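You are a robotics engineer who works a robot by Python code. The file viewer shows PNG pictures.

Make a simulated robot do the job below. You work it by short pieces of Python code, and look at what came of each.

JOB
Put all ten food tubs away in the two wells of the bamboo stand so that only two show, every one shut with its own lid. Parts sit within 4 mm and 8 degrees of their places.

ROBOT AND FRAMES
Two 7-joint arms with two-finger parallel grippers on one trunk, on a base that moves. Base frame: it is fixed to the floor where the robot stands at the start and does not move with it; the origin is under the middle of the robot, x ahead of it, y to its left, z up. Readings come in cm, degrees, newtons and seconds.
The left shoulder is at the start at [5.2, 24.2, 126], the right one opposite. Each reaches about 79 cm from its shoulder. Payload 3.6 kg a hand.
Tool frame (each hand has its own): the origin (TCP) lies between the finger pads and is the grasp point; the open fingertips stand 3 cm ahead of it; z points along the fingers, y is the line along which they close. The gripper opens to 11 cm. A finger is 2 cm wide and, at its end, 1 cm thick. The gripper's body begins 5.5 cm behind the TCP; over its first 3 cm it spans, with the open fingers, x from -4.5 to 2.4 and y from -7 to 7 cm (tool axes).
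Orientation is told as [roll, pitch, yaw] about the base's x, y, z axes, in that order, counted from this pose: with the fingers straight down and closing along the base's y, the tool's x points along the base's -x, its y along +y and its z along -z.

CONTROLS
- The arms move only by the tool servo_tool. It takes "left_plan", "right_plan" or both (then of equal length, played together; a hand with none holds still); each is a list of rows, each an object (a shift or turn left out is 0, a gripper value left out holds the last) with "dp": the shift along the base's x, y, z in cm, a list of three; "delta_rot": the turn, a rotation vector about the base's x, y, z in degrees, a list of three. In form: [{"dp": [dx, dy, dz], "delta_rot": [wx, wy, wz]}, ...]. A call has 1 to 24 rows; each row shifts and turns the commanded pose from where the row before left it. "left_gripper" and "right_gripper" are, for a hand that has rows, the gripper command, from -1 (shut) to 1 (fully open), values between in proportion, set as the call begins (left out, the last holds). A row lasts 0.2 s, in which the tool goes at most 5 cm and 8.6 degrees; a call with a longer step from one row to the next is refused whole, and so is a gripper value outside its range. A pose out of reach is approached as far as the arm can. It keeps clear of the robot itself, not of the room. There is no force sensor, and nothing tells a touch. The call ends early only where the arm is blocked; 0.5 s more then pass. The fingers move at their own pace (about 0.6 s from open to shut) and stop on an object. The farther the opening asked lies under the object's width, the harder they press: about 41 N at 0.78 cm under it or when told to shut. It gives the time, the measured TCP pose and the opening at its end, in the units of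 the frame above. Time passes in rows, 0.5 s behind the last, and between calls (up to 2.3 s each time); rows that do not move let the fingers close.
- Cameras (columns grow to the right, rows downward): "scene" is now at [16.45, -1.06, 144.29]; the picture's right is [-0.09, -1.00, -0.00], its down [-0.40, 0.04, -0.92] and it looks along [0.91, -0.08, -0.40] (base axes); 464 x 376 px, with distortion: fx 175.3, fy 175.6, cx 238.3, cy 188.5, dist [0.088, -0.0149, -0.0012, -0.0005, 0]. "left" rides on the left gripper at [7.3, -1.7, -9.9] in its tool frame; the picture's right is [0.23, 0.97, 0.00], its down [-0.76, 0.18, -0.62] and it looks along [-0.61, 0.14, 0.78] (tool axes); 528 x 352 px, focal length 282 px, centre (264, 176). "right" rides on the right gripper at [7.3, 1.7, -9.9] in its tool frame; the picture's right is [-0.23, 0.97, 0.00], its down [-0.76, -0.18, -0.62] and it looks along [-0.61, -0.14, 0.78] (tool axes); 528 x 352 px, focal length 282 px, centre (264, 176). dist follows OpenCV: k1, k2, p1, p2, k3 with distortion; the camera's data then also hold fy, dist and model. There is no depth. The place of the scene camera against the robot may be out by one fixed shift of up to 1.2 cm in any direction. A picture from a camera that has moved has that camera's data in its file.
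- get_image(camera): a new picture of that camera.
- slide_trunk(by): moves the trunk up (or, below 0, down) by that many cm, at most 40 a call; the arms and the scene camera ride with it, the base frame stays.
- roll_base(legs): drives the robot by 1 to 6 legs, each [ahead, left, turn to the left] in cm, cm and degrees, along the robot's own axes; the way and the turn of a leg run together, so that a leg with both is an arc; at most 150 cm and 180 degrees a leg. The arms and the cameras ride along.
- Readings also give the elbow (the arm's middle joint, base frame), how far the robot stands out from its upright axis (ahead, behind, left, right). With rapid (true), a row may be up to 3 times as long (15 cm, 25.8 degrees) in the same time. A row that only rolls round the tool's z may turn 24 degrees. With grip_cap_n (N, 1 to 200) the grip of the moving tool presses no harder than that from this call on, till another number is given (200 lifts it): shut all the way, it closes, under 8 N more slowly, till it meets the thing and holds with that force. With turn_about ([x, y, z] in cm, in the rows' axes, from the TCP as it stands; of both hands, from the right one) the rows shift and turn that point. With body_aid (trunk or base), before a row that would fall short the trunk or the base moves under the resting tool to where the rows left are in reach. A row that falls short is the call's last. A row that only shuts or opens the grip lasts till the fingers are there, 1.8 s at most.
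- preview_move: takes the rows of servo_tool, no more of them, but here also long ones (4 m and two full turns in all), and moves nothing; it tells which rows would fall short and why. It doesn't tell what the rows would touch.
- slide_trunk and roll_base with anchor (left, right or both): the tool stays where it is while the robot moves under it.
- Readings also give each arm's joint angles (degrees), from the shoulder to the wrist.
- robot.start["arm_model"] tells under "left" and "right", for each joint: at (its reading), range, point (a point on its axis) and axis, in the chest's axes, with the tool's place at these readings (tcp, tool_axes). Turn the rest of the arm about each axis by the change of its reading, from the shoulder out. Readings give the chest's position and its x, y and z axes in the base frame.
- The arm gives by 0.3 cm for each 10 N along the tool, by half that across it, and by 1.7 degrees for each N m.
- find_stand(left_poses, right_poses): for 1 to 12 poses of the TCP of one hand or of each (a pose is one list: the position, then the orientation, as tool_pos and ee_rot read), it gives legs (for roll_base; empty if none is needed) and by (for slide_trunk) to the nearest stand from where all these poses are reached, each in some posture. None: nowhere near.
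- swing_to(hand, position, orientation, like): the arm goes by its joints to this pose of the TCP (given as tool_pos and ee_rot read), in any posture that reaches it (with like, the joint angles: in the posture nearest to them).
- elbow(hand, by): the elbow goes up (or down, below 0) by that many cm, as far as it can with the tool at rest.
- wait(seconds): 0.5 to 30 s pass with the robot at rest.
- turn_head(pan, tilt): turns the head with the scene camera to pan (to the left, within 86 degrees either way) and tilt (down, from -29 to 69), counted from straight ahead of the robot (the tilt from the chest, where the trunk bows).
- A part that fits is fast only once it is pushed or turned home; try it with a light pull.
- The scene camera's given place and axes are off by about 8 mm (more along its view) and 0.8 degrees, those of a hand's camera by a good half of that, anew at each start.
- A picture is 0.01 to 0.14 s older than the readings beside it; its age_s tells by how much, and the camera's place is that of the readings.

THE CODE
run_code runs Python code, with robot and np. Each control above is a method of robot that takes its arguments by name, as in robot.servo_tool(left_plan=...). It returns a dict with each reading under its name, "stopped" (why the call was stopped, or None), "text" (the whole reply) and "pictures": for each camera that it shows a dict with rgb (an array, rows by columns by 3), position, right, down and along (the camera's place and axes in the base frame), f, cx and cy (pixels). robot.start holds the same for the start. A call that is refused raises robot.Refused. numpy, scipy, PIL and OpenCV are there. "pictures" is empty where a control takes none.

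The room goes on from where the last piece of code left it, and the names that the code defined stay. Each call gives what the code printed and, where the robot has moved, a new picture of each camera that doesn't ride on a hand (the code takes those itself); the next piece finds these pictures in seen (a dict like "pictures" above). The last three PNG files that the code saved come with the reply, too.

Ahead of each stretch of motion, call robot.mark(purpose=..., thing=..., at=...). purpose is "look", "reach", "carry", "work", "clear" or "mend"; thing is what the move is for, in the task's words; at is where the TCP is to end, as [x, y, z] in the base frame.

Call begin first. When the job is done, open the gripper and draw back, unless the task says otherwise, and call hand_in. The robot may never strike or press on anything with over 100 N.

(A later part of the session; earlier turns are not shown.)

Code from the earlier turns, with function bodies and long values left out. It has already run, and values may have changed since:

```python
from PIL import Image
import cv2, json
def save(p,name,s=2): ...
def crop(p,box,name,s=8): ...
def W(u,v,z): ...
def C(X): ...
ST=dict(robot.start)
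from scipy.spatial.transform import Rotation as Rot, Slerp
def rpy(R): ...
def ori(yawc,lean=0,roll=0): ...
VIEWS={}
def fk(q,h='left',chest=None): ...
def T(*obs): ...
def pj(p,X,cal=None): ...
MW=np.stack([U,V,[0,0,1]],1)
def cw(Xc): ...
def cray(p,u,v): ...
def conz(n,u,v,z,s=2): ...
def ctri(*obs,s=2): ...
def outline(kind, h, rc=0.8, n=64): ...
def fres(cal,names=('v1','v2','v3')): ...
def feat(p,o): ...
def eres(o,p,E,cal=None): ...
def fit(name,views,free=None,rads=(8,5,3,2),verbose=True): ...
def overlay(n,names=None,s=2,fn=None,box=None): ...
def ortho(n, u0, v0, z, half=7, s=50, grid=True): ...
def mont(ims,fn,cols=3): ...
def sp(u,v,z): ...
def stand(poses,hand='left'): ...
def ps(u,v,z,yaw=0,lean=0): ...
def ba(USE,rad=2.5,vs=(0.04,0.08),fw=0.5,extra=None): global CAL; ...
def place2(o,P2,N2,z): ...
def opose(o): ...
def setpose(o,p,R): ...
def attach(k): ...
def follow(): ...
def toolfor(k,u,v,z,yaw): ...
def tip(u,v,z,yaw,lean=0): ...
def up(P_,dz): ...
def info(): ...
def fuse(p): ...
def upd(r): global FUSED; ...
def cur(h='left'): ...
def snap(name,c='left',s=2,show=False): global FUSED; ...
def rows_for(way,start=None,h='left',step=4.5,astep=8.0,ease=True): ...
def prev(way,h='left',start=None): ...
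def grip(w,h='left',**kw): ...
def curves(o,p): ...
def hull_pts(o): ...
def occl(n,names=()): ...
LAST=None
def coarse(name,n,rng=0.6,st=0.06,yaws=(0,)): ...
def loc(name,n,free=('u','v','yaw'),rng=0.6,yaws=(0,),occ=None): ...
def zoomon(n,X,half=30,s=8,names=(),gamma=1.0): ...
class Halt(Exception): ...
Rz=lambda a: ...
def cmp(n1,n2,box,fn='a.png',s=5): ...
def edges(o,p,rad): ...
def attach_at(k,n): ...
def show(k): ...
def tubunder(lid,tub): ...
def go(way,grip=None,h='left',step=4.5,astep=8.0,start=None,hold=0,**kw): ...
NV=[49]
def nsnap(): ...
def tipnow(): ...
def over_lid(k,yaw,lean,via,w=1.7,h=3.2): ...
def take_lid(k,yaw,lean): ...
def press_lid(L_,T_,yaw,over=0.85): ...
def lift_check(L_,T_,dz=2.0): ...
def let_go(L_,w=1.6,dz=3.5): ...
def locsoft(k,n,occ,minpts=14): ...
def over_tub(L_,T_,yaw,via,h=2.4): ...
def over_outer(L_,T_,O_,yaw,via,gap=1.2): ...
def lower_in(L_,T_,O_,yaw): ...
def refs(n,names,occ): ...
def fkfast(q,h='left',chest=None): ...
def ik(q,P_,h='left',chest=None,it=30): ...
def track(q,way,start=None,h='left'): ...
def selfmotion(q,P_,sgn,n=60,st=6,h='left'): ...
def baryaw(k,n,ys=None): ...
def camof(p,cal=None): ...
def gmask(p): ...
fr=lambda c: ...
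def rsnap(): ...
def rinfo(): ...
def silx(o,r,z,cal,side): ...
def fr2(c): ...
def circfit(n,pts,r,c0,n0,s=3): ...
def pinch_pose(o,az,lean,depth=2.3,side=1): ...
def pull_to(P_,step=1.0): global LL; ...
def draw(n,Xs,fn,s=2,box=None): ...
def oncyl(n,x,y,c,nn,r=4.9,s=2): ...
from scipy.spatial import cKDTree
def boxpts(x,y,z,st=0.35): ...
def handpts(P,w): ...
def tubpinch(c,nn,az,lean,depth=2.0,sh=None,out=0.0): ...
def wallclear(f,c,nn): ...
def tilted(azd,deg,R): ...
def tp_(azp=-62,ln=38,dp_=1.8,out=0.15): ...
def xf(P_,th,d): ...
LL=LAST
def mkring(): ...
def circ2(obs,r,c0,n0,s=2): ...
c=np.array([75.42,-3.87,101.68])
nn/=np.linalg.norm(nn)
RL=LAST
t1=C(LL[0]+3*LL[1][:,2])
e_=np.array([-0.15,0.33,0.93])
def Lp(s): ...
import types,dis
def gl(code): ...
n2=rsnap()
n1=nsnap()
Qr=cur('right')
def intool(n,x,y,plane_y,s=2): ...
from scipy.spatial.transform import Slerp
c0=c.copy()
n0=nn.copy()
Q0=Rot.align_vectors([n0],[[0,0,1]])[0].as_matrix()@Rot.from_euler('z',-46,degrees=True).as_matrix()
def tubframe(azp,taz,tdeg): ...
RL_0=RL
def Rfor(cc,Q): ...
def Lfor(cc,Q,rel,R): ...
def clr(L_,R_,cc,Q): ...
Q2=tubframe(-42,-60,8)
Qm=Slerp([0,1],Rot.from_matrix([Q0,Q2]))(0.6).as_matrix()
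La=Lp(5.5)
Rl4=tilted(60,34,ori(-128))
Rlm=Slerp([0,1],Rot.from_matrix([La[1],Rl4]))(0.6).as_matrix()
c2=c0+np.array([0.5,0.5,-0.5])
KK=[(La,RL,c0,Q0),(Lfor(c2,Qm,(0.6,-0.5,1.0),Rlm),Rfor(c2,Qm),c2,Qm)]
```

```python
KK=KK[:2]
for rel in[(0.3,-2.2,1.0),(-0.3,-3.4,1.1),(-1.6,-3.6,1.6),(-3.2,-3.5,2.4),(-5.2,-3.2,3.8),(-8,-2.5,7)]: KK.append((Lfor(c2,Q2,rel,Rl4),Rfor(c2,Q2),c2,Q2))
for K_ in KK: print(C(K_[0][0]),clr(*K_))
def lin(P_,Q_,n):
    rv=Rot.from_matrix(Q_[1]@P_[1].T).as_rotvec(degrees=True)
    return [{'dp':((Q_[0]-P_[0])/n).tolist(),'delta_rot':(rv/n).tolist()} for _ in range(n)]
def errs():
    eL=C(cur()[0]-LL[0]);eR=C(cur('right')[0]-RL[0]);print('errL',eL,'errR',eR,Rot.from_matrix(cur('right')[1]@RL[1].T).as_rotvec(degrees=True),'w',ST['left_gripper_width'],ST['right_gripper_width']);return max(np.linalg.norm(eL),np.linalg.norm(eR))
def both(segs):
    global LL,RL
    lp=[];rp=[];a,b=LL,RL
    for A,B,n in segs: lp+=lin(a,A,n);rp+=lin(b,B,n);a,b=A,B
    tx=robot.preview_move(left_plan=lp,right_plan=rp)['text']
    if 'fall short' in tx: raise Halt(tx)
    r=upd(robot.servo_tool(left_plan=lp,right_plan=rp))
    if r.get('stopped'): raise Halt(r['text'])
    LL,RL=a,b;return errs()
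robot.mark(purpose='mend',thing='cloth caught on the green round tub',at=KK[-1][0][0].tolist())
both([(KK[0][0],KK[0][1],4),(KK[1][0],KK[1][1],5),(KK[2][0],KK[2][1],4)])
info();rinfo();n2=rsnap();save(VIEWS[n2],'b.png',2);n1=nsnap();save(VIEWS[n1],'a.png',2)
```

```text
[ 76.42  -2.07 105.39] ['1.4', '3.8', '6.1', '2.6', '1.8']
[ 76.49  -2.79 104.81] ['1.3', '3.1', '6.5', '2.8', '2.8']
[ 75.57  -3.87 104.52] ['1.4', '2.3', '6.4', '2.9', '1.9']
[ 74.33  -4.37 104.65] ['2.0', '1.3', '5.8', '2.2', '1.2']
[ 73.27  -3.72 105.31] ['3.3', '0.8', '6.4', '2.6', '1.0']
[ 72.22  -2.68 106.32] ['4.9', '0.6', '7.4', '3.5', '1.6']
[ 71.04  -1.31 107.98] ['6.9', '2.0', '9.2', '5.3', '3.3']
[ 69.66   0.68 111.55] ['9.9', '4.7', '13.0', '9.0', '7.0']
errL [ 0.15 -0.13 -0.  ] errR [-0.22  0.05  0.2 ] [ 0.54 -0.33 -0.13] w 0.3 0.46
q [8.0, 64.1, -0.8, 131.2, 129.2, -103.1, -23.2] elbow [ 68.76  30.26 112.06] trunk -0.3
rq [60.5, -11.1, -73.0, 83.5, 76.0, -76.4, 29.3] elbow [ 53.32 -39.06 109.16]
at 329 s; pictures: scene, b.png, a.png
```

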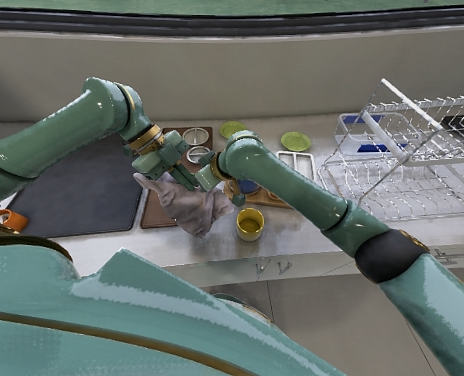

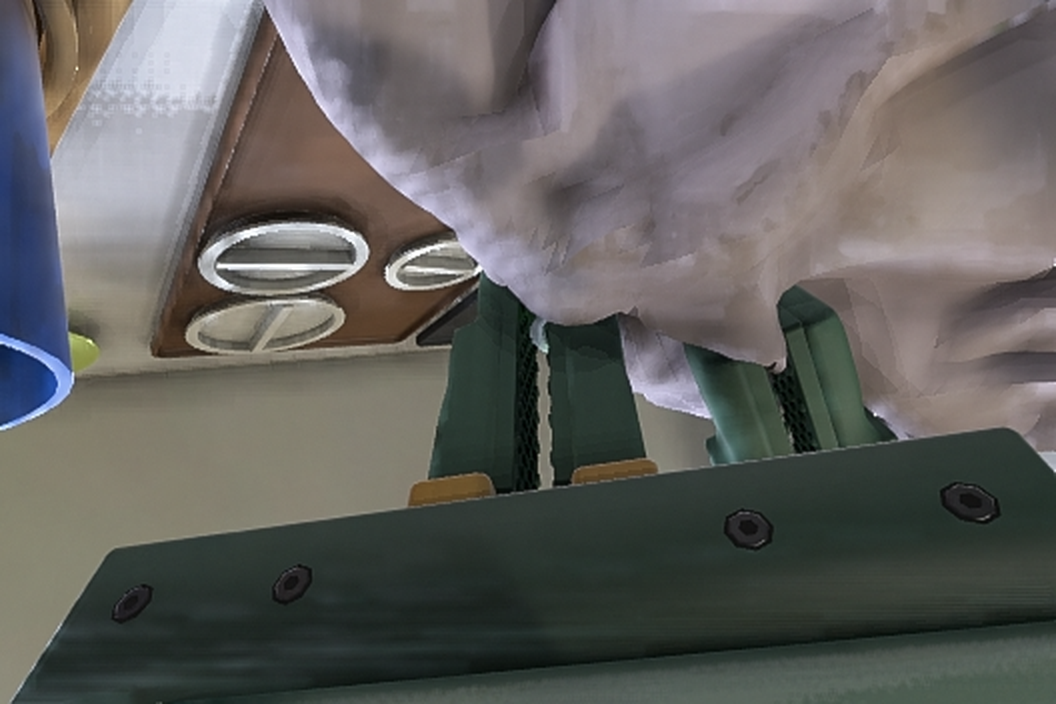

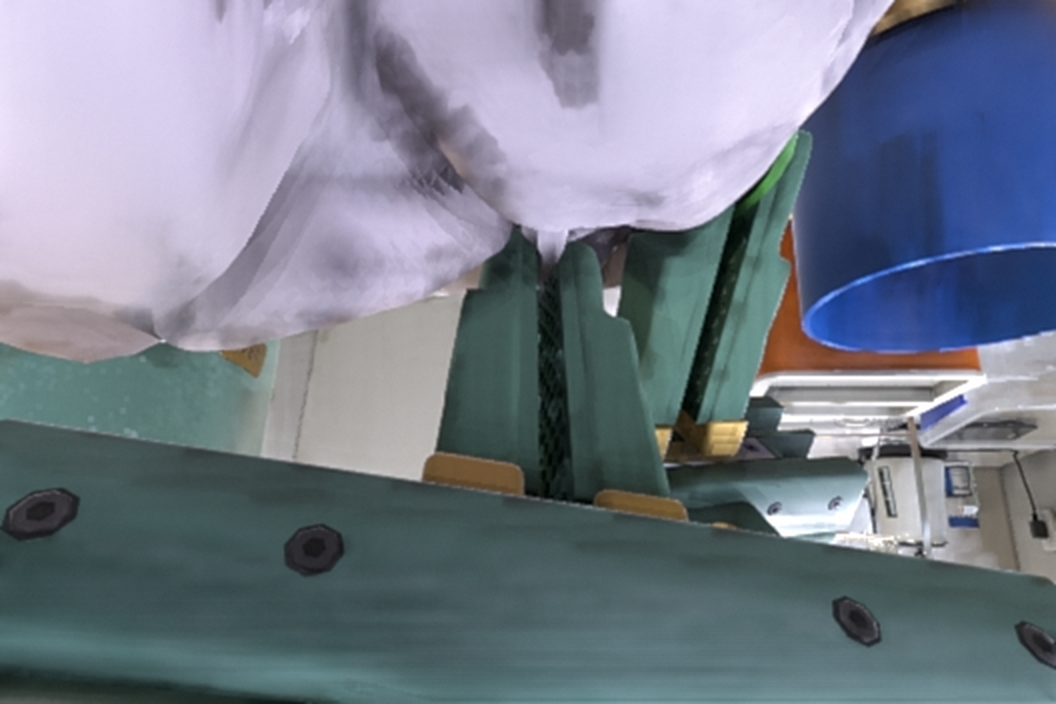

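```python
for i in(3,4,5):
    pull_to(KK[i][0],0.6)
    if np.linalg.norm(cur('right')[0]-RL[0])>0.75: break
print(i);n2=rsnap();save(VIEWS[n2],'b.png',2);n1=nsnap();save(VIEWS[n1],'a.png',2)
```

```text
at [ 74.78  -4.26 104.71] err [0.45 0.11 0.06] 0.5 w 0.3 t 330.7
   right err [-0.21 -0.06  0.13] [ 0.41 -0.07  0.07] w 0.46
at [ 73.7   -3.67 105.32] err [0.43 0.05 0.01] 0.81 w 0.3 t 332.3
   right err [-0.44  0.18  0.38] [ 0.59 -0.09  0.1 ] w 0.46
at [ 72.34  -2.62 106.38] err [0.13 0.07 0.06] 0.35 w 0.3 t 333.7
   right err [-0.07 -0.1   0.14] [ 0.43 -0.28  0.  ] w 0.46
5
at 334 s; pictures: scene, b.png, a.png
```

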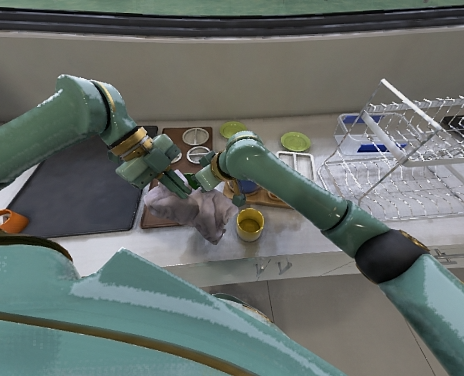

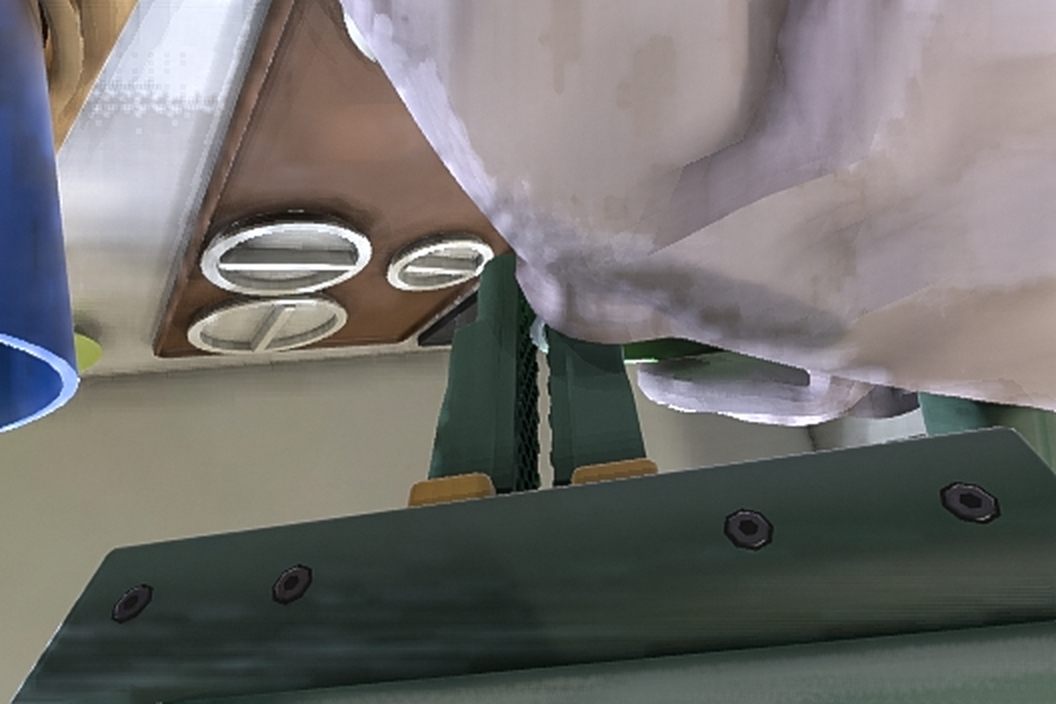

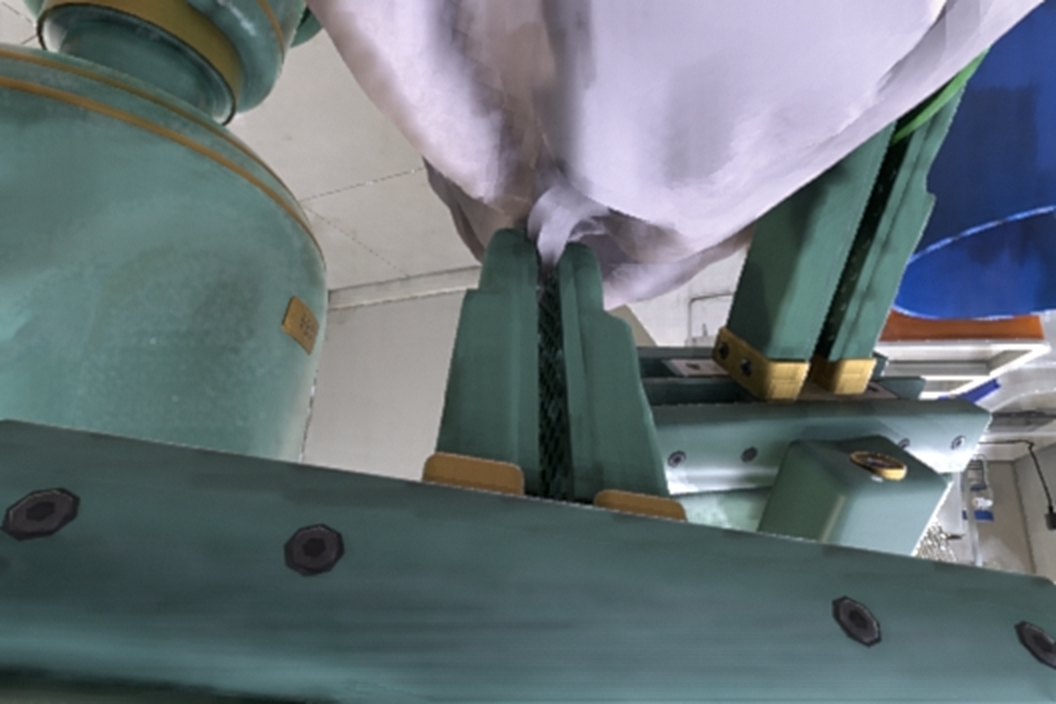

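```python
for i in(6,7):
    pull_to(KK[i][0],1.0)
    if np.linalg.norm(cur('right')[0]-RL[0])>0.75: break
info();n2=rsnap();save(VIEWS[n2],'b.png',2);n1=nsnap();save(VIEWS[n1],'a.png',2);snap('sc','scene');crop(VIEWS['sc'],(100,110,290,260),'c.png',5)
```

```text
at [ 71.13  -1.34 108.06] err [ 0.09 -0.03  0.08] 0.39 w 0.3 t 336.9
   right err [-0.15 -0.    0.24] [ 0.43 -0.28  0.  ] w 0.46
Traceback (most recent call last):
  File "code132", line 2, in <module>
    pull_to(KK[i][0],1.0)
    ~~~~~~~^^^^^^^^^^^^^^
  File "code104", line 5, in pull_to
    go([P_],start=LL,step=step);LL=LAST
    ~~^^^^^^^^^^^^^^^^^^^^^^^^^
  File "code62", line 7, in go
    if 'every row is in reach' not in t: raise Halt(t)
                                         ^^^^^^^^^^^^^
Halt: left hand would fall short: row 6 (row 6: joint 4 at its end (1 is at the shoulder); short by 0.6 cm and 0.0 degrees; the last pose is in reach with the trunk moved by 5.0 cm; with body_aid the robot looks for a place from which the rows are in reach)
at 337 s; pictures: scene
```

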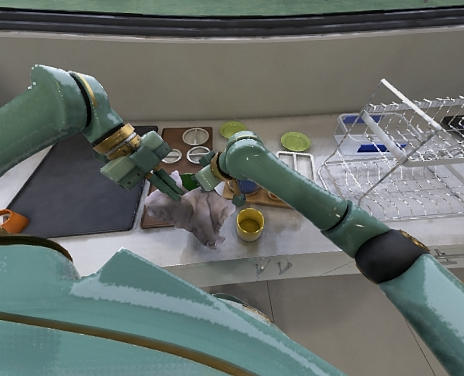

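```python
def Lt(u,v,z,R): return W(u,v,z)-3*R[:,2],R
print(tipnow())
Ra=tilted(40,32,ori(-120))
pull_to(Lt(72.5,1.5,110,Ra),1.3)
info();n2=rsnap();save(VIEWS[n2],'b.png',2);n1=nsnap();save(VIEWS[n1],'a.png',2);snap('sc','scene');crop(VIEWS['sc'],(100,110,290,260),'c.png',5)
```

```text
[ 70.3   -2.81 105.58]
at [ 73.87   2.46 112.74] err [ 0.15 -0.06  0.2 ] 0.42 w 0.3 t 341.2
   right err [-0.12 -0.02  0.21] [ 0.48 -0.37  0.  ] w 0.46
q [-11.9, 82.2, 28.1, 130.9, 158.2, -111.8, -11.6] elbow [ 68.61  33.95 122.25] trunk -0.1
at 342 s; pictures: scene, b.png, a.png, c.png
```

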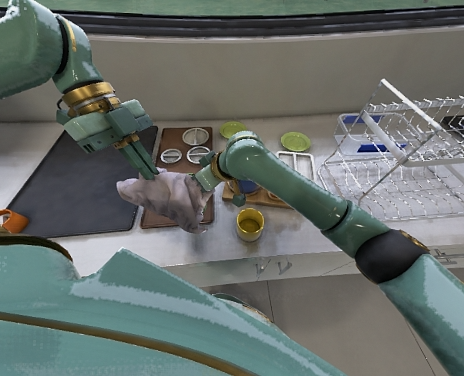

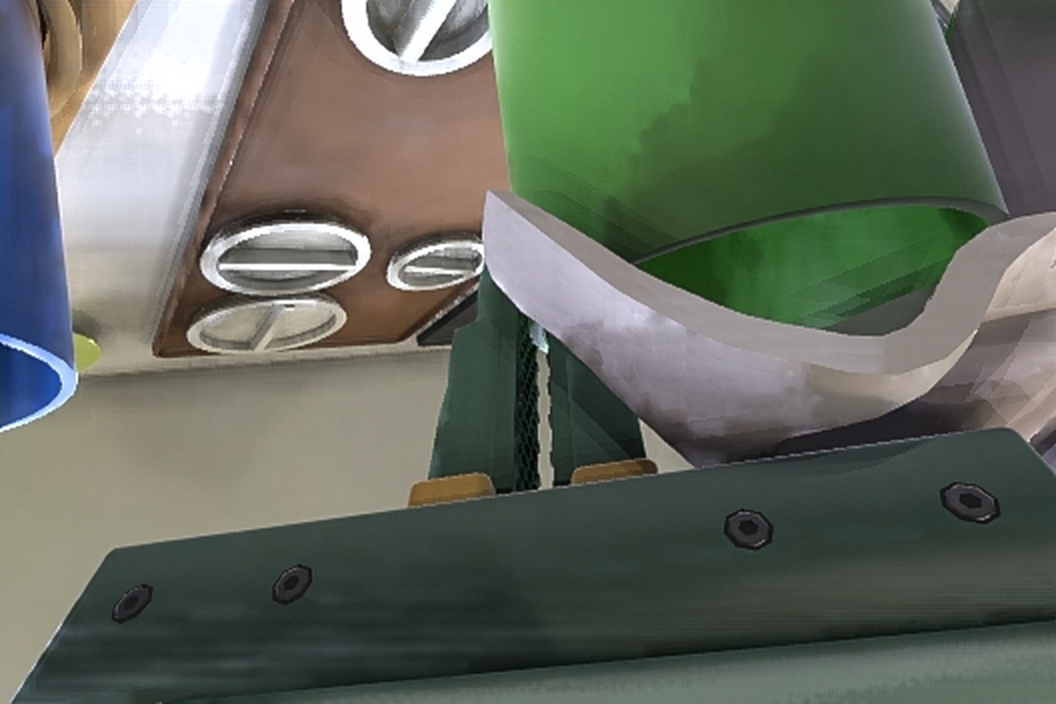

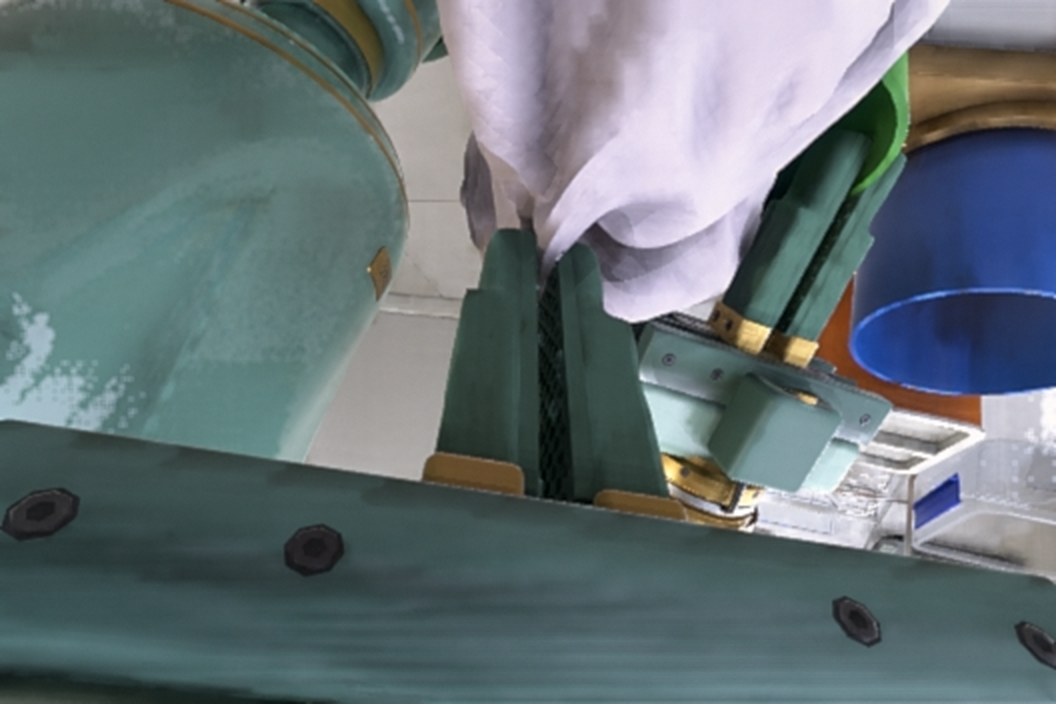

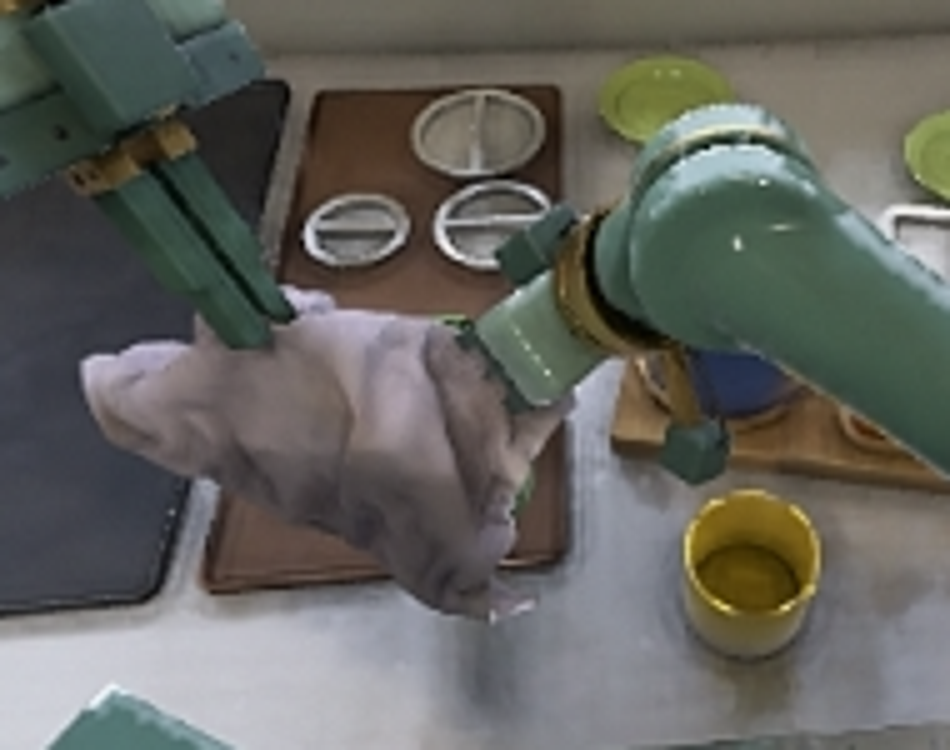

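```python
way=[Lt(77,13,110,tilted(30,18,ori(-108))),Lt(81,26,106,ori(-50)),Lt(80.7,35,97,ori(15)),Lt(80.7,36.6,92.5,ori(30))]
tx=prev(way,'left');print(tx)
if 'every row' in tx:
    robot.mark(purpose='carry',thing='cloth, back to its place on the mat',at=list(W(80.7,36.6,91.5)))
    go(way,start=LL,step=3.5,astep=7.5,hold=1);LL=LAST;info()
n2=rsnap();save(VIEWS[n2],'b.png',2);n1=nsnap();save(VIEWS[n1],'a.png',2)
```

```text
every row is in reach
at [80.75 36.5  95.65] err [ 0.05 -0.1   0.15] 0.36 w 0.29 t 348.2
q [-44.9, 47.7, 61.0, 101.3, 106.5, -120.4, 75.3] elbow [ 52.06  36.35 112.24] trunk -0.2
at 349 s; pictures: scene, b.png, a.png
```

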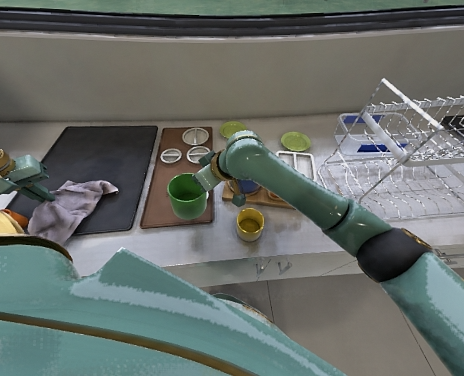

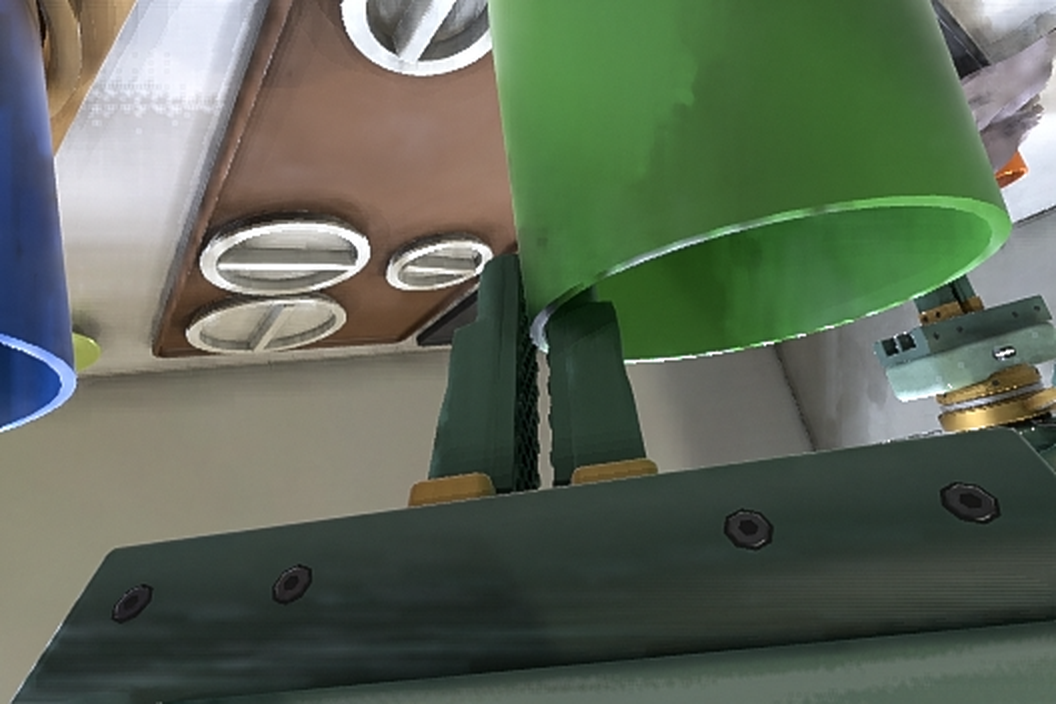

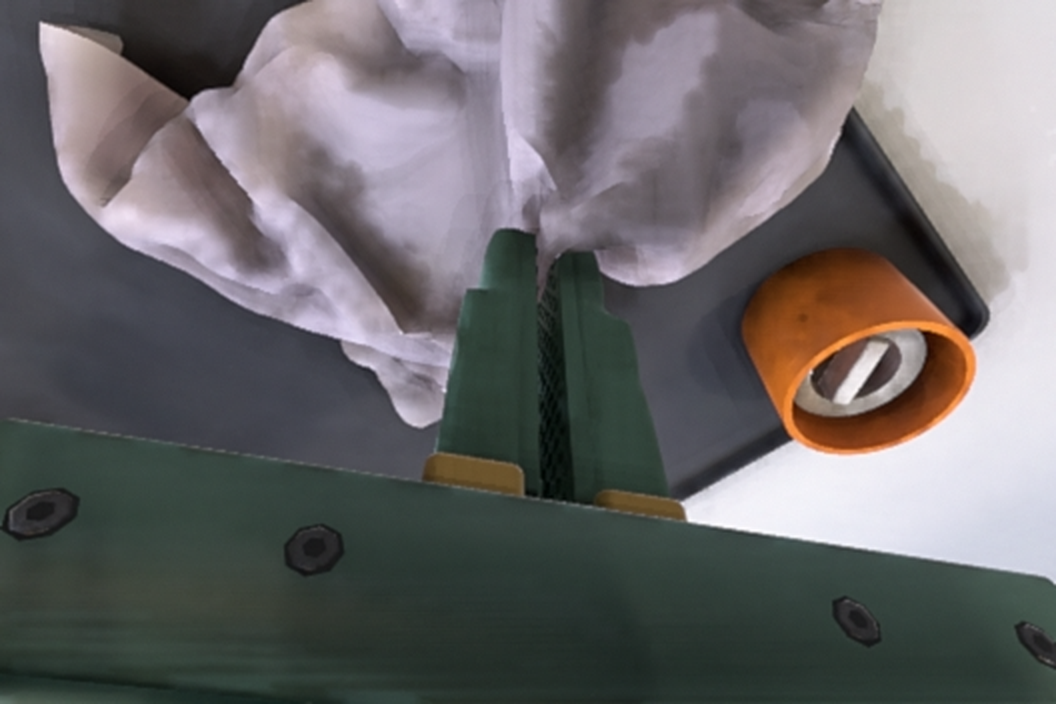

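```python
print([(k,v['rgb'].shape[1]) for k,v in VIEWS.items() if not (k[0]=='v' and k[1:].isdigit())])
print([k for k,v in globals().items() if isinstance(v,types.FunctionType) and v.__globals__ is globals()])
for k in ['v%d'%i for i in range(0,NV[0])]:
    p=VIEWS.get(k)
    if p is not None:
        X=C(p['tp'])
        if X[1]>18: print(k,np.round(X,0),end=' | ')
print(robot.start['pictures']['scene'].keys())
```

```text
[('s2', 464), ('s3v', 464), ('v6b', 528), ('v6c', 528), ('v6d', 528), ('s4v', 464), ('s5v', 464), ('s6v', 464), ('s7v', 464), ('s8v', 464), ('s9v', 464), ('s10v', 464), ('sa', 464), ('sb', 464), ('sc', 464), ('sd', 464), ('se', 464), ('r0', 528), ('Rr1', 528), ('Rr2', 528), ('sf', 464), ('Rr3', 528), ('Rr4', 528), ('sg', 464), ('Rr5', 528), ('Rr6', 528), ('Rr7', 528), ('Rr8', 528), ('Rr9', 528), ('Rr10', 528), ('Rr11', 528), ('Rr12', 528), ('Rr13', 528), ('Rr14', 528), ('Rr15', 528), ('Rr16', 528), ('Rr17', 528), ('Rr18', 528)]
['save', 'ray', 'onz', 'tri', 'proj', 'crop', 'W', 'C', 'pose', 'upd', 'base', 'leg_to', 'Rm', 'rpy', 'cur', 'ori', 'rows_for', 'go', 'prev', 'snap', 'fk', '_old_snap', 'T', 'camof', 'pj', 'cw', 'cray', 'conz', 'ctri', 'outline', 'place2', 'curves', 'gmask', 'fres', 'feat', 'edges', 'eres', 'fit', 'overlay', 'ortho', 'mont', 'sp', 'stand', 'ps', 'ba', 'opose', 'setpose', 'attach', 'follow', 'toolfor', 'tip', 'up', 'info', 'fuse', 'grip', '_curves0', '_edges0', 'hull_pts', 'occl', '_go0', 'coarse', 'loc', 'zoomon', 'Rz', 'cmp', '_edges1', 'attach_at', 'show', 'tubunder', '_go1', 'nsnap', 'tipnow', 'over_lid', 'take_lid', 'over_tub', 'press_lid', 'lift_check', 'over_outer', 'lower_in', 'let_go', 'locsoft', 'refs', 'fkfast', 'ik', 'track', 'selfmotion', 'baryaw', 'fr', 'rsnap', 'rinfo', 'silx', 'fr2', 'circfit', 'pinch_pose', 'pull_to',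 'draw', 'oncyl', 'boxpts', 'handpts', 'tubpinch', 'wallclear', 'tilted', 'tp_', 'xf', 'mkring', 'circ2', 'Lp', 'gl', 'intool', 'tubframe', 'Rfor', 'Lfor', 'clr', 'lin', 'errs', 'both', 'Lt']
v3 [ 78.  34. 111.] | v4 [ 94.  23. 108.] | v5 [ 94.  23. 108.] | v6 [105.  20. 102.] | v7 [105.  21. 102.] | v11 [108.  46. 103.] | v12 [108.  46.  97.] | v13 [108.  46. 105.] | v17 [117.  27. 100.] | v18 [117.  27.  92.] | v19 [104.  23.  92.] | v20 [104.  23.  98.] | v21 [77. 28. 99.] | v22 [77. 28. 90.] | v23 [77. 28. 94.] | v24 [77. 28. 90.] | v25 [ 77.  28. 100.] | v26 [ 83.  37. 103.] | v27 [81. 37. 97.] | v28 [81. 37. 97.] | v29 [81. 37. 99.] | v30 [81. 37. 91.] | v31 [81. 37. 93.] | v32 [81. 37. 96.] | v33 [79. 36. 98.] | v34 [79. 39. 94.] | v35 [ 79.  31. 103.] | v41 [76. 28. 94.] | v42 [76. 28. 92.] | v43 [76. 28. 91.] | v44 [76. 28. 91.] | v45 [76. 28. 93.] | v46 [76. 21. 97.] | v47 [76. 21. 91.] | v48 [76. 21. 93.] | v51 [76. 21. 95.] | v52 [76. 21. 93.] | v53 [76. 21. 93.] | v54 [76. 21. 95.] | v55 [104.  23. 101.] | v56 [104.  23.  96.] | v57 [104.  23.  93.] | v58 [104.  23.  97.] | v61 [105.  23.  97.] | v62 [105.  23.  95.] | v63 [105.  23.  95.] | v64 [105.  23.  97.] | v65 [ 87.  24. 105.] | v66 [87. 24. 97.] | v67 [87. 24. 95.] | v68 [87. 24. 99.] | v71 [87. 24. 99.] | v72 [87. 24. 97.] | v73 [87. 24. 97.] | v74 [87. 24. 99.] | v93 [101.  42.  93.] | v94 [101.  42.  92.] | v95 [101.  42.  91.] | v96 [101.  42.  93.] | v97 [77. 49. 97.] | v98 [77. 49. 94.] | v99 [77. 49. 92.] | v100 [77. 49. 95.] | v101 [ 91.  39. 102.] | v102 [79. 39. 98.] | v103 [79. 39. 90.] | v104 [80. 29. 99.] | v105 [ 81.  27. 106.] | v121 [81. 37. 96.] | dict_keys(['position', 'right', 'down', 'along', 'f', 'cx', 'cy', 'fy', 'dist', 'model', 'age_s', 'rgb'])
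at 349 s; pictures: none, as the robot has not moved
```

```python
snap('scn','scene')
def top(p,z=87,box=(62,104,14,58),k=12,scene=True):
    uu,vv=np.meshgrid(np.arange(box[1],box[0],-1/k),np.arange(box[3],box[2],-1/k),indexing='ij')
    X=cw(np.c_[uu.ravel(),vv.ravel(),np.full(uu.size,z)])
    if scene:
        Rc=np.stack([p['right'],p['down'],p['along']],1);Y=(X-np.array(p['position']))@Rc
        q=cv2.projectPoints(Y,np.zeros(3),np.zeros(3),np.array([[p['f'],0,p['cx']],[0,p['fy'],p['cy']],[0,0,1]]),np.array(p['dist']))[0][:,0]
    else: q=pj(p,X)
    im=cv2.remap(p['rgb'],(q[:,0].reshape(uu.shape)-.5).astype(np.float32),(q[:,1].reshape(uu.shape)-.5).astype(np.float32),cv2.INTER_CUBIC)
    for u in range(70,box[1],10): cv2.line(im,(0,int((box[1]-u)*k)),(im.shape[1],int((box[1]-u)*k)),(255,255,0),1)
    for v in range(20,box[3],10): cv2.line(im,(int((box[3]-v)*k),0),(int((box[3]-v)*k),im.shape[0]),(255,255,0),1)
    return im
ims=[top(VIEWS['s2']),top(VIEWS['s3v']),top(VIEWS['scn']),top(VIEWS['v3'],scene=False),top(VIEWS['s4v']),top(VIEWS['v121'],z=89,scene=False)]
Image.fromarray(np.vstack([np.hstack(ims[:3]),np.hstack(ims[3:])])).save('a.png')
```

```text
at 351 s; pictures: a.png
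```

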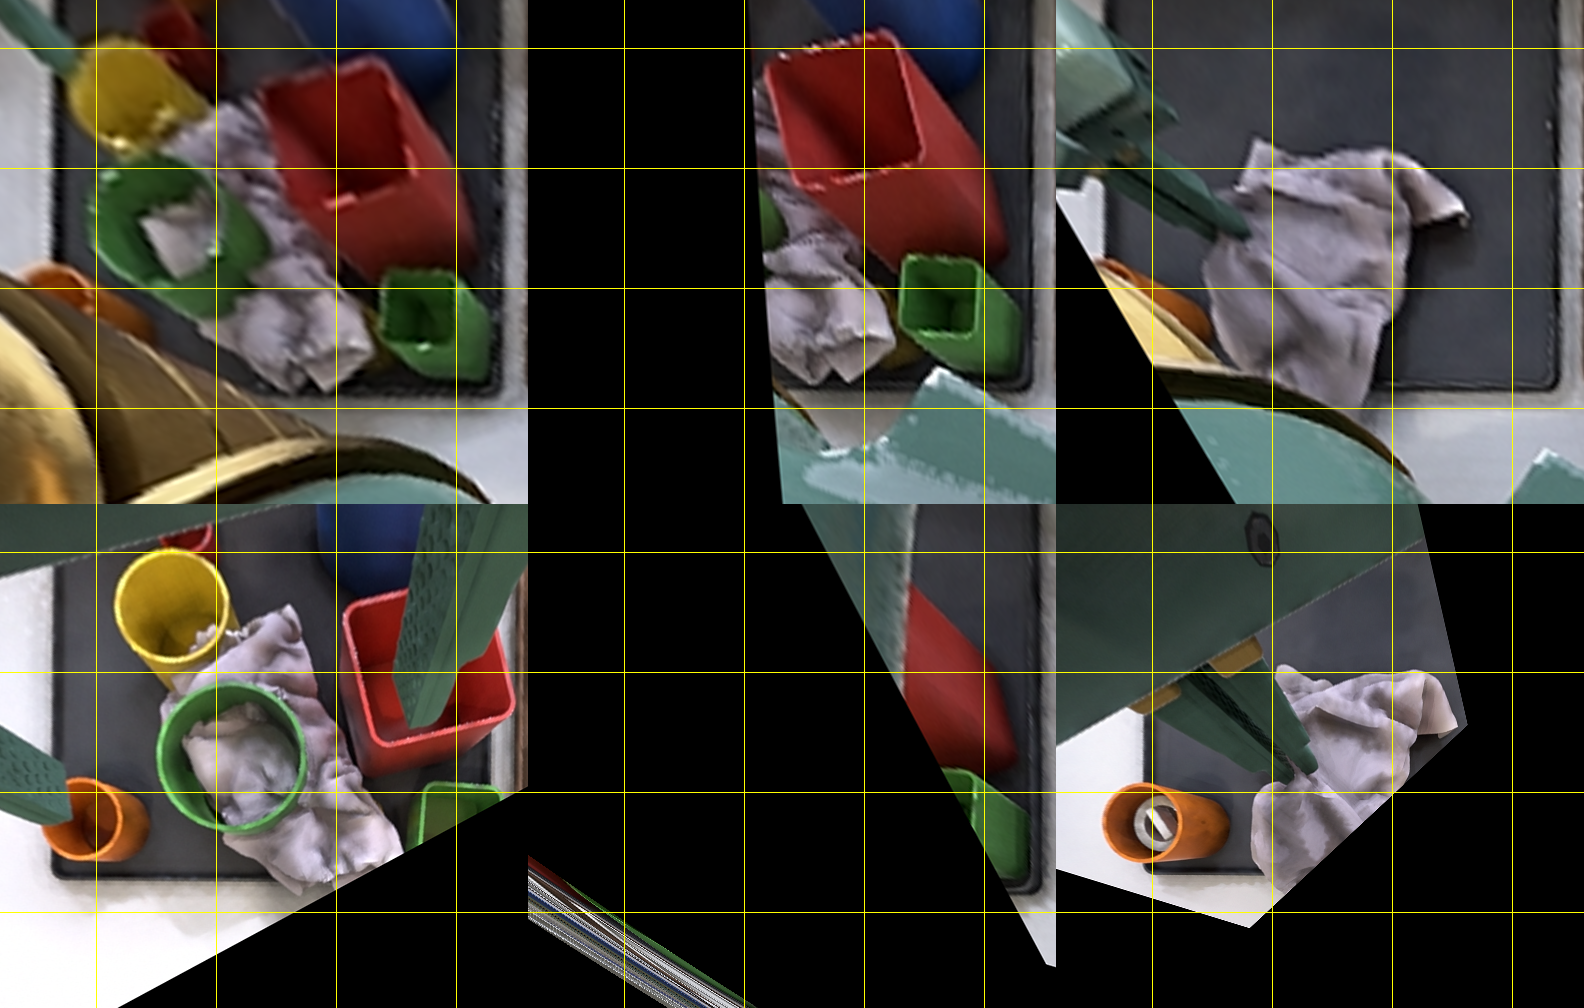

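```python
robot.mark(purpose='carry',thing='cloth, back to its place on the mat',at=list(W(82.4,37,91.3)))
go([Lt(82.2,36.8,93,ori(66)),(*Lt(82.4,37,88.3,ori(66)),1.5)],start=LL,step=2.5,astep=7,hold=1);LL=LAST;info()
n1=nsnap();snap('scn','scene');mont([top(VIEWS['v3'],scene=False),top(VIEWS['scn']),top(VIEWS[n1],scene=False)],'a.png');save(VIEWS[n1],'b.png')
```

```text
at [82.4  37.03 91.32] err [0.   0.03 0.02] 0.3 w 0.29 t 353.0
q [-42.7, 50.2, 52.4, 93.9, 99.3, -108.5, 103.9] elbow [ 53.53  36.13 112.08] trunk -0.2
at 353 s; pictures: scene, a.png, b.png
```

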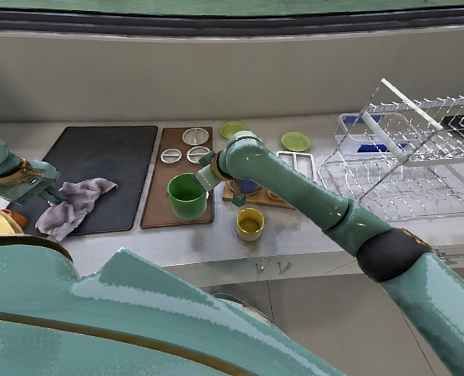

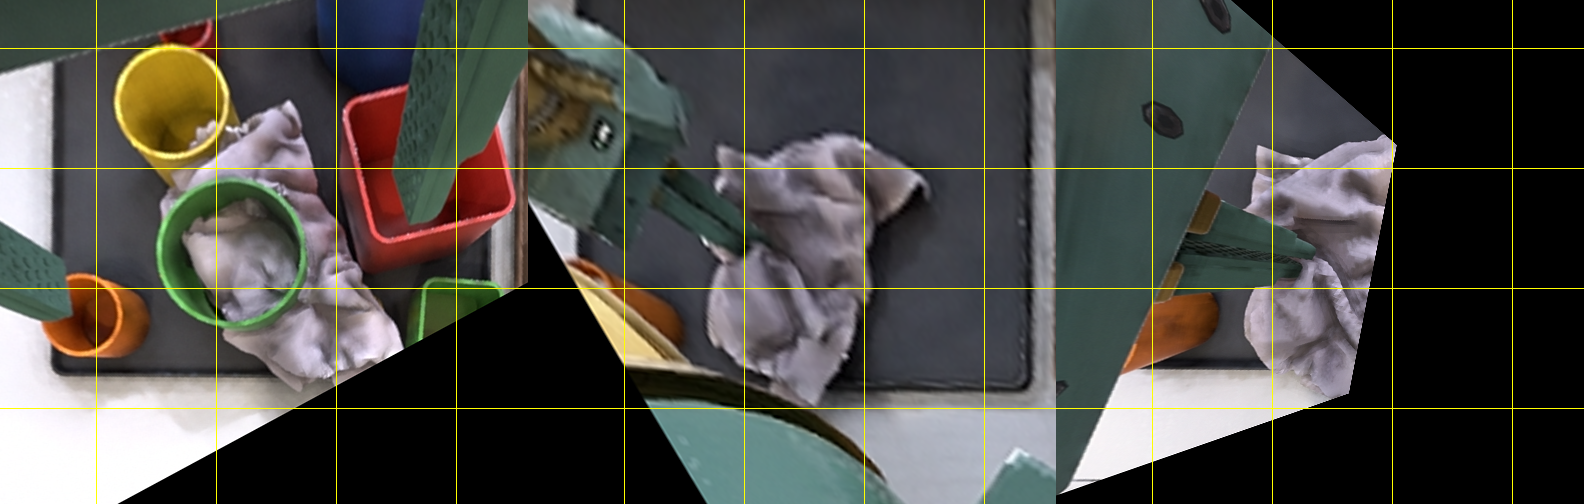

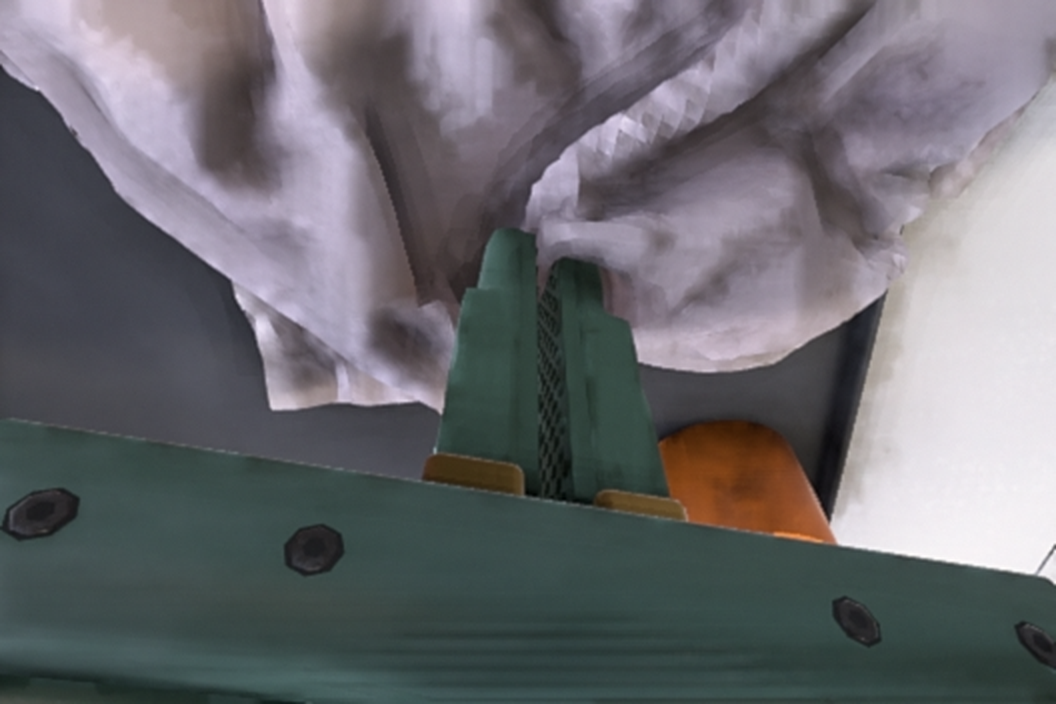

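```python
robot.mark(purpose='mend',thing='cloth, back to its place on the mat',at=list(W(82.4,37,102)))
go([Lt(82.4,36.5,99,ori(66))],start=LL,step=2.5,astep=7,hold=3);LL=LAST;info()
n1=nsnap();snap('scn','scene');mont([top(VIEWS['v3'],scene=False),top(VIEWS['scn'],z=94),top(VIEWS[n1],z=94,scene=False)],'a.png');save(VIEWS[n1],'b.png')
```

```text
at [ 82.4   36.6  102.24] err [0.   0.1  0.24] 0.3 w 0.29 t 355.5
q [-49.8, 54.1, 70.0, 101.4, 118.6, -129.1, 119.6] elbow [ 54.09  37.5  115.74] trunk -0.0
at 356 s; pictures: scene, a.png, b.png
```

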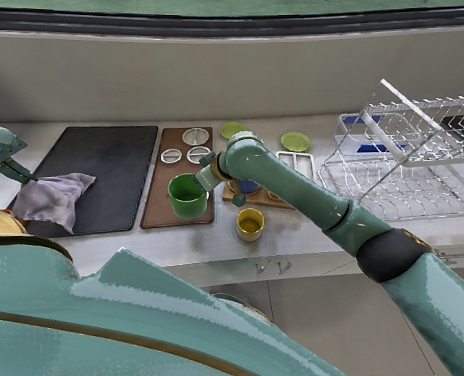

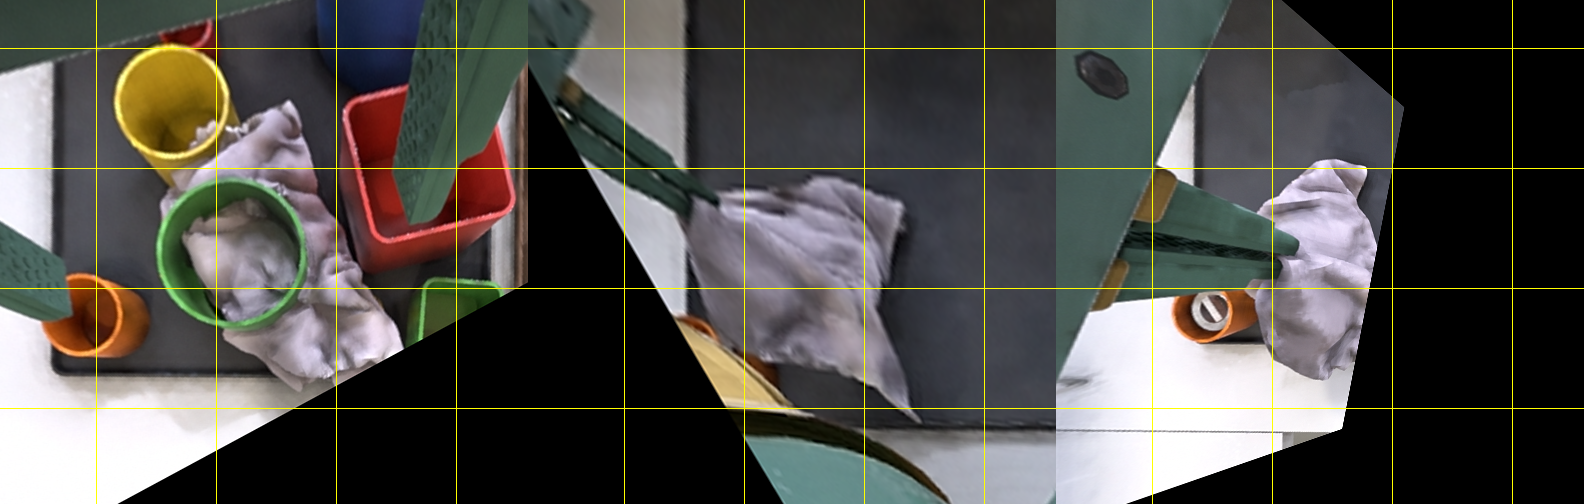

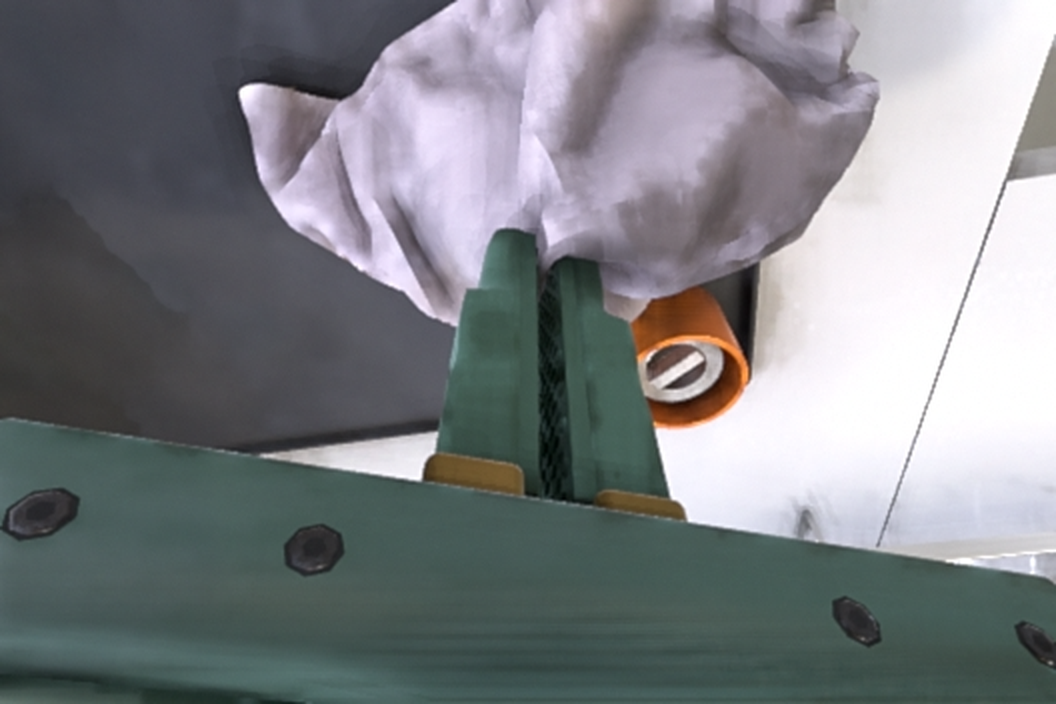

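```python
robot.mark(purpose='carry',thing='cloth, back to its place on the mat',at=list(W(82.8,36.2,91.3)))
go([Lt(82.6,36,97.5,ori(78)),(*Lt(82.8,36.2,88.2,ori(78)),2.0)],start=LL,step=2.5,astep=6,hold=1);LL=LAST
robot.mark(purpose='clear',thing='cloth',at=list(W(82.8,35,103)))
grip(3.0);go([Lt(82.8,36.2,94,ori(72)),Lt(84,33,100,ori(45))],start=LL,step=3,hold=1);LL=LAST;info()
n1=nsnap();snap('scn','scene');mont([top(VIEWS['v3'],scene=False),top(VIEWS['scn']),top(VIEWS[n1],scene=False)],'a.png');save(VIEWS[n1],'b.png')
```

```text
at [82.84 36.2  91.28] err [0.04 0.   0.08] 0.14 w 0.31 t 358.2
grip 3.02 [82.9  36.23 91.23] [0.0, 0.1, 62.9]
at [ 83.99  33.13 103.16] err [-0.01  0.13  0.16] 0.41 w 3.02 t 360.9
q [-49.0, 57.9, 67.8, 104.7, 120.9, -129.7, 106.3] elbow [ 55.95  37.5  116.38] trunk -0.2
at 361 s; pictures: scene, a.png, b.png
```

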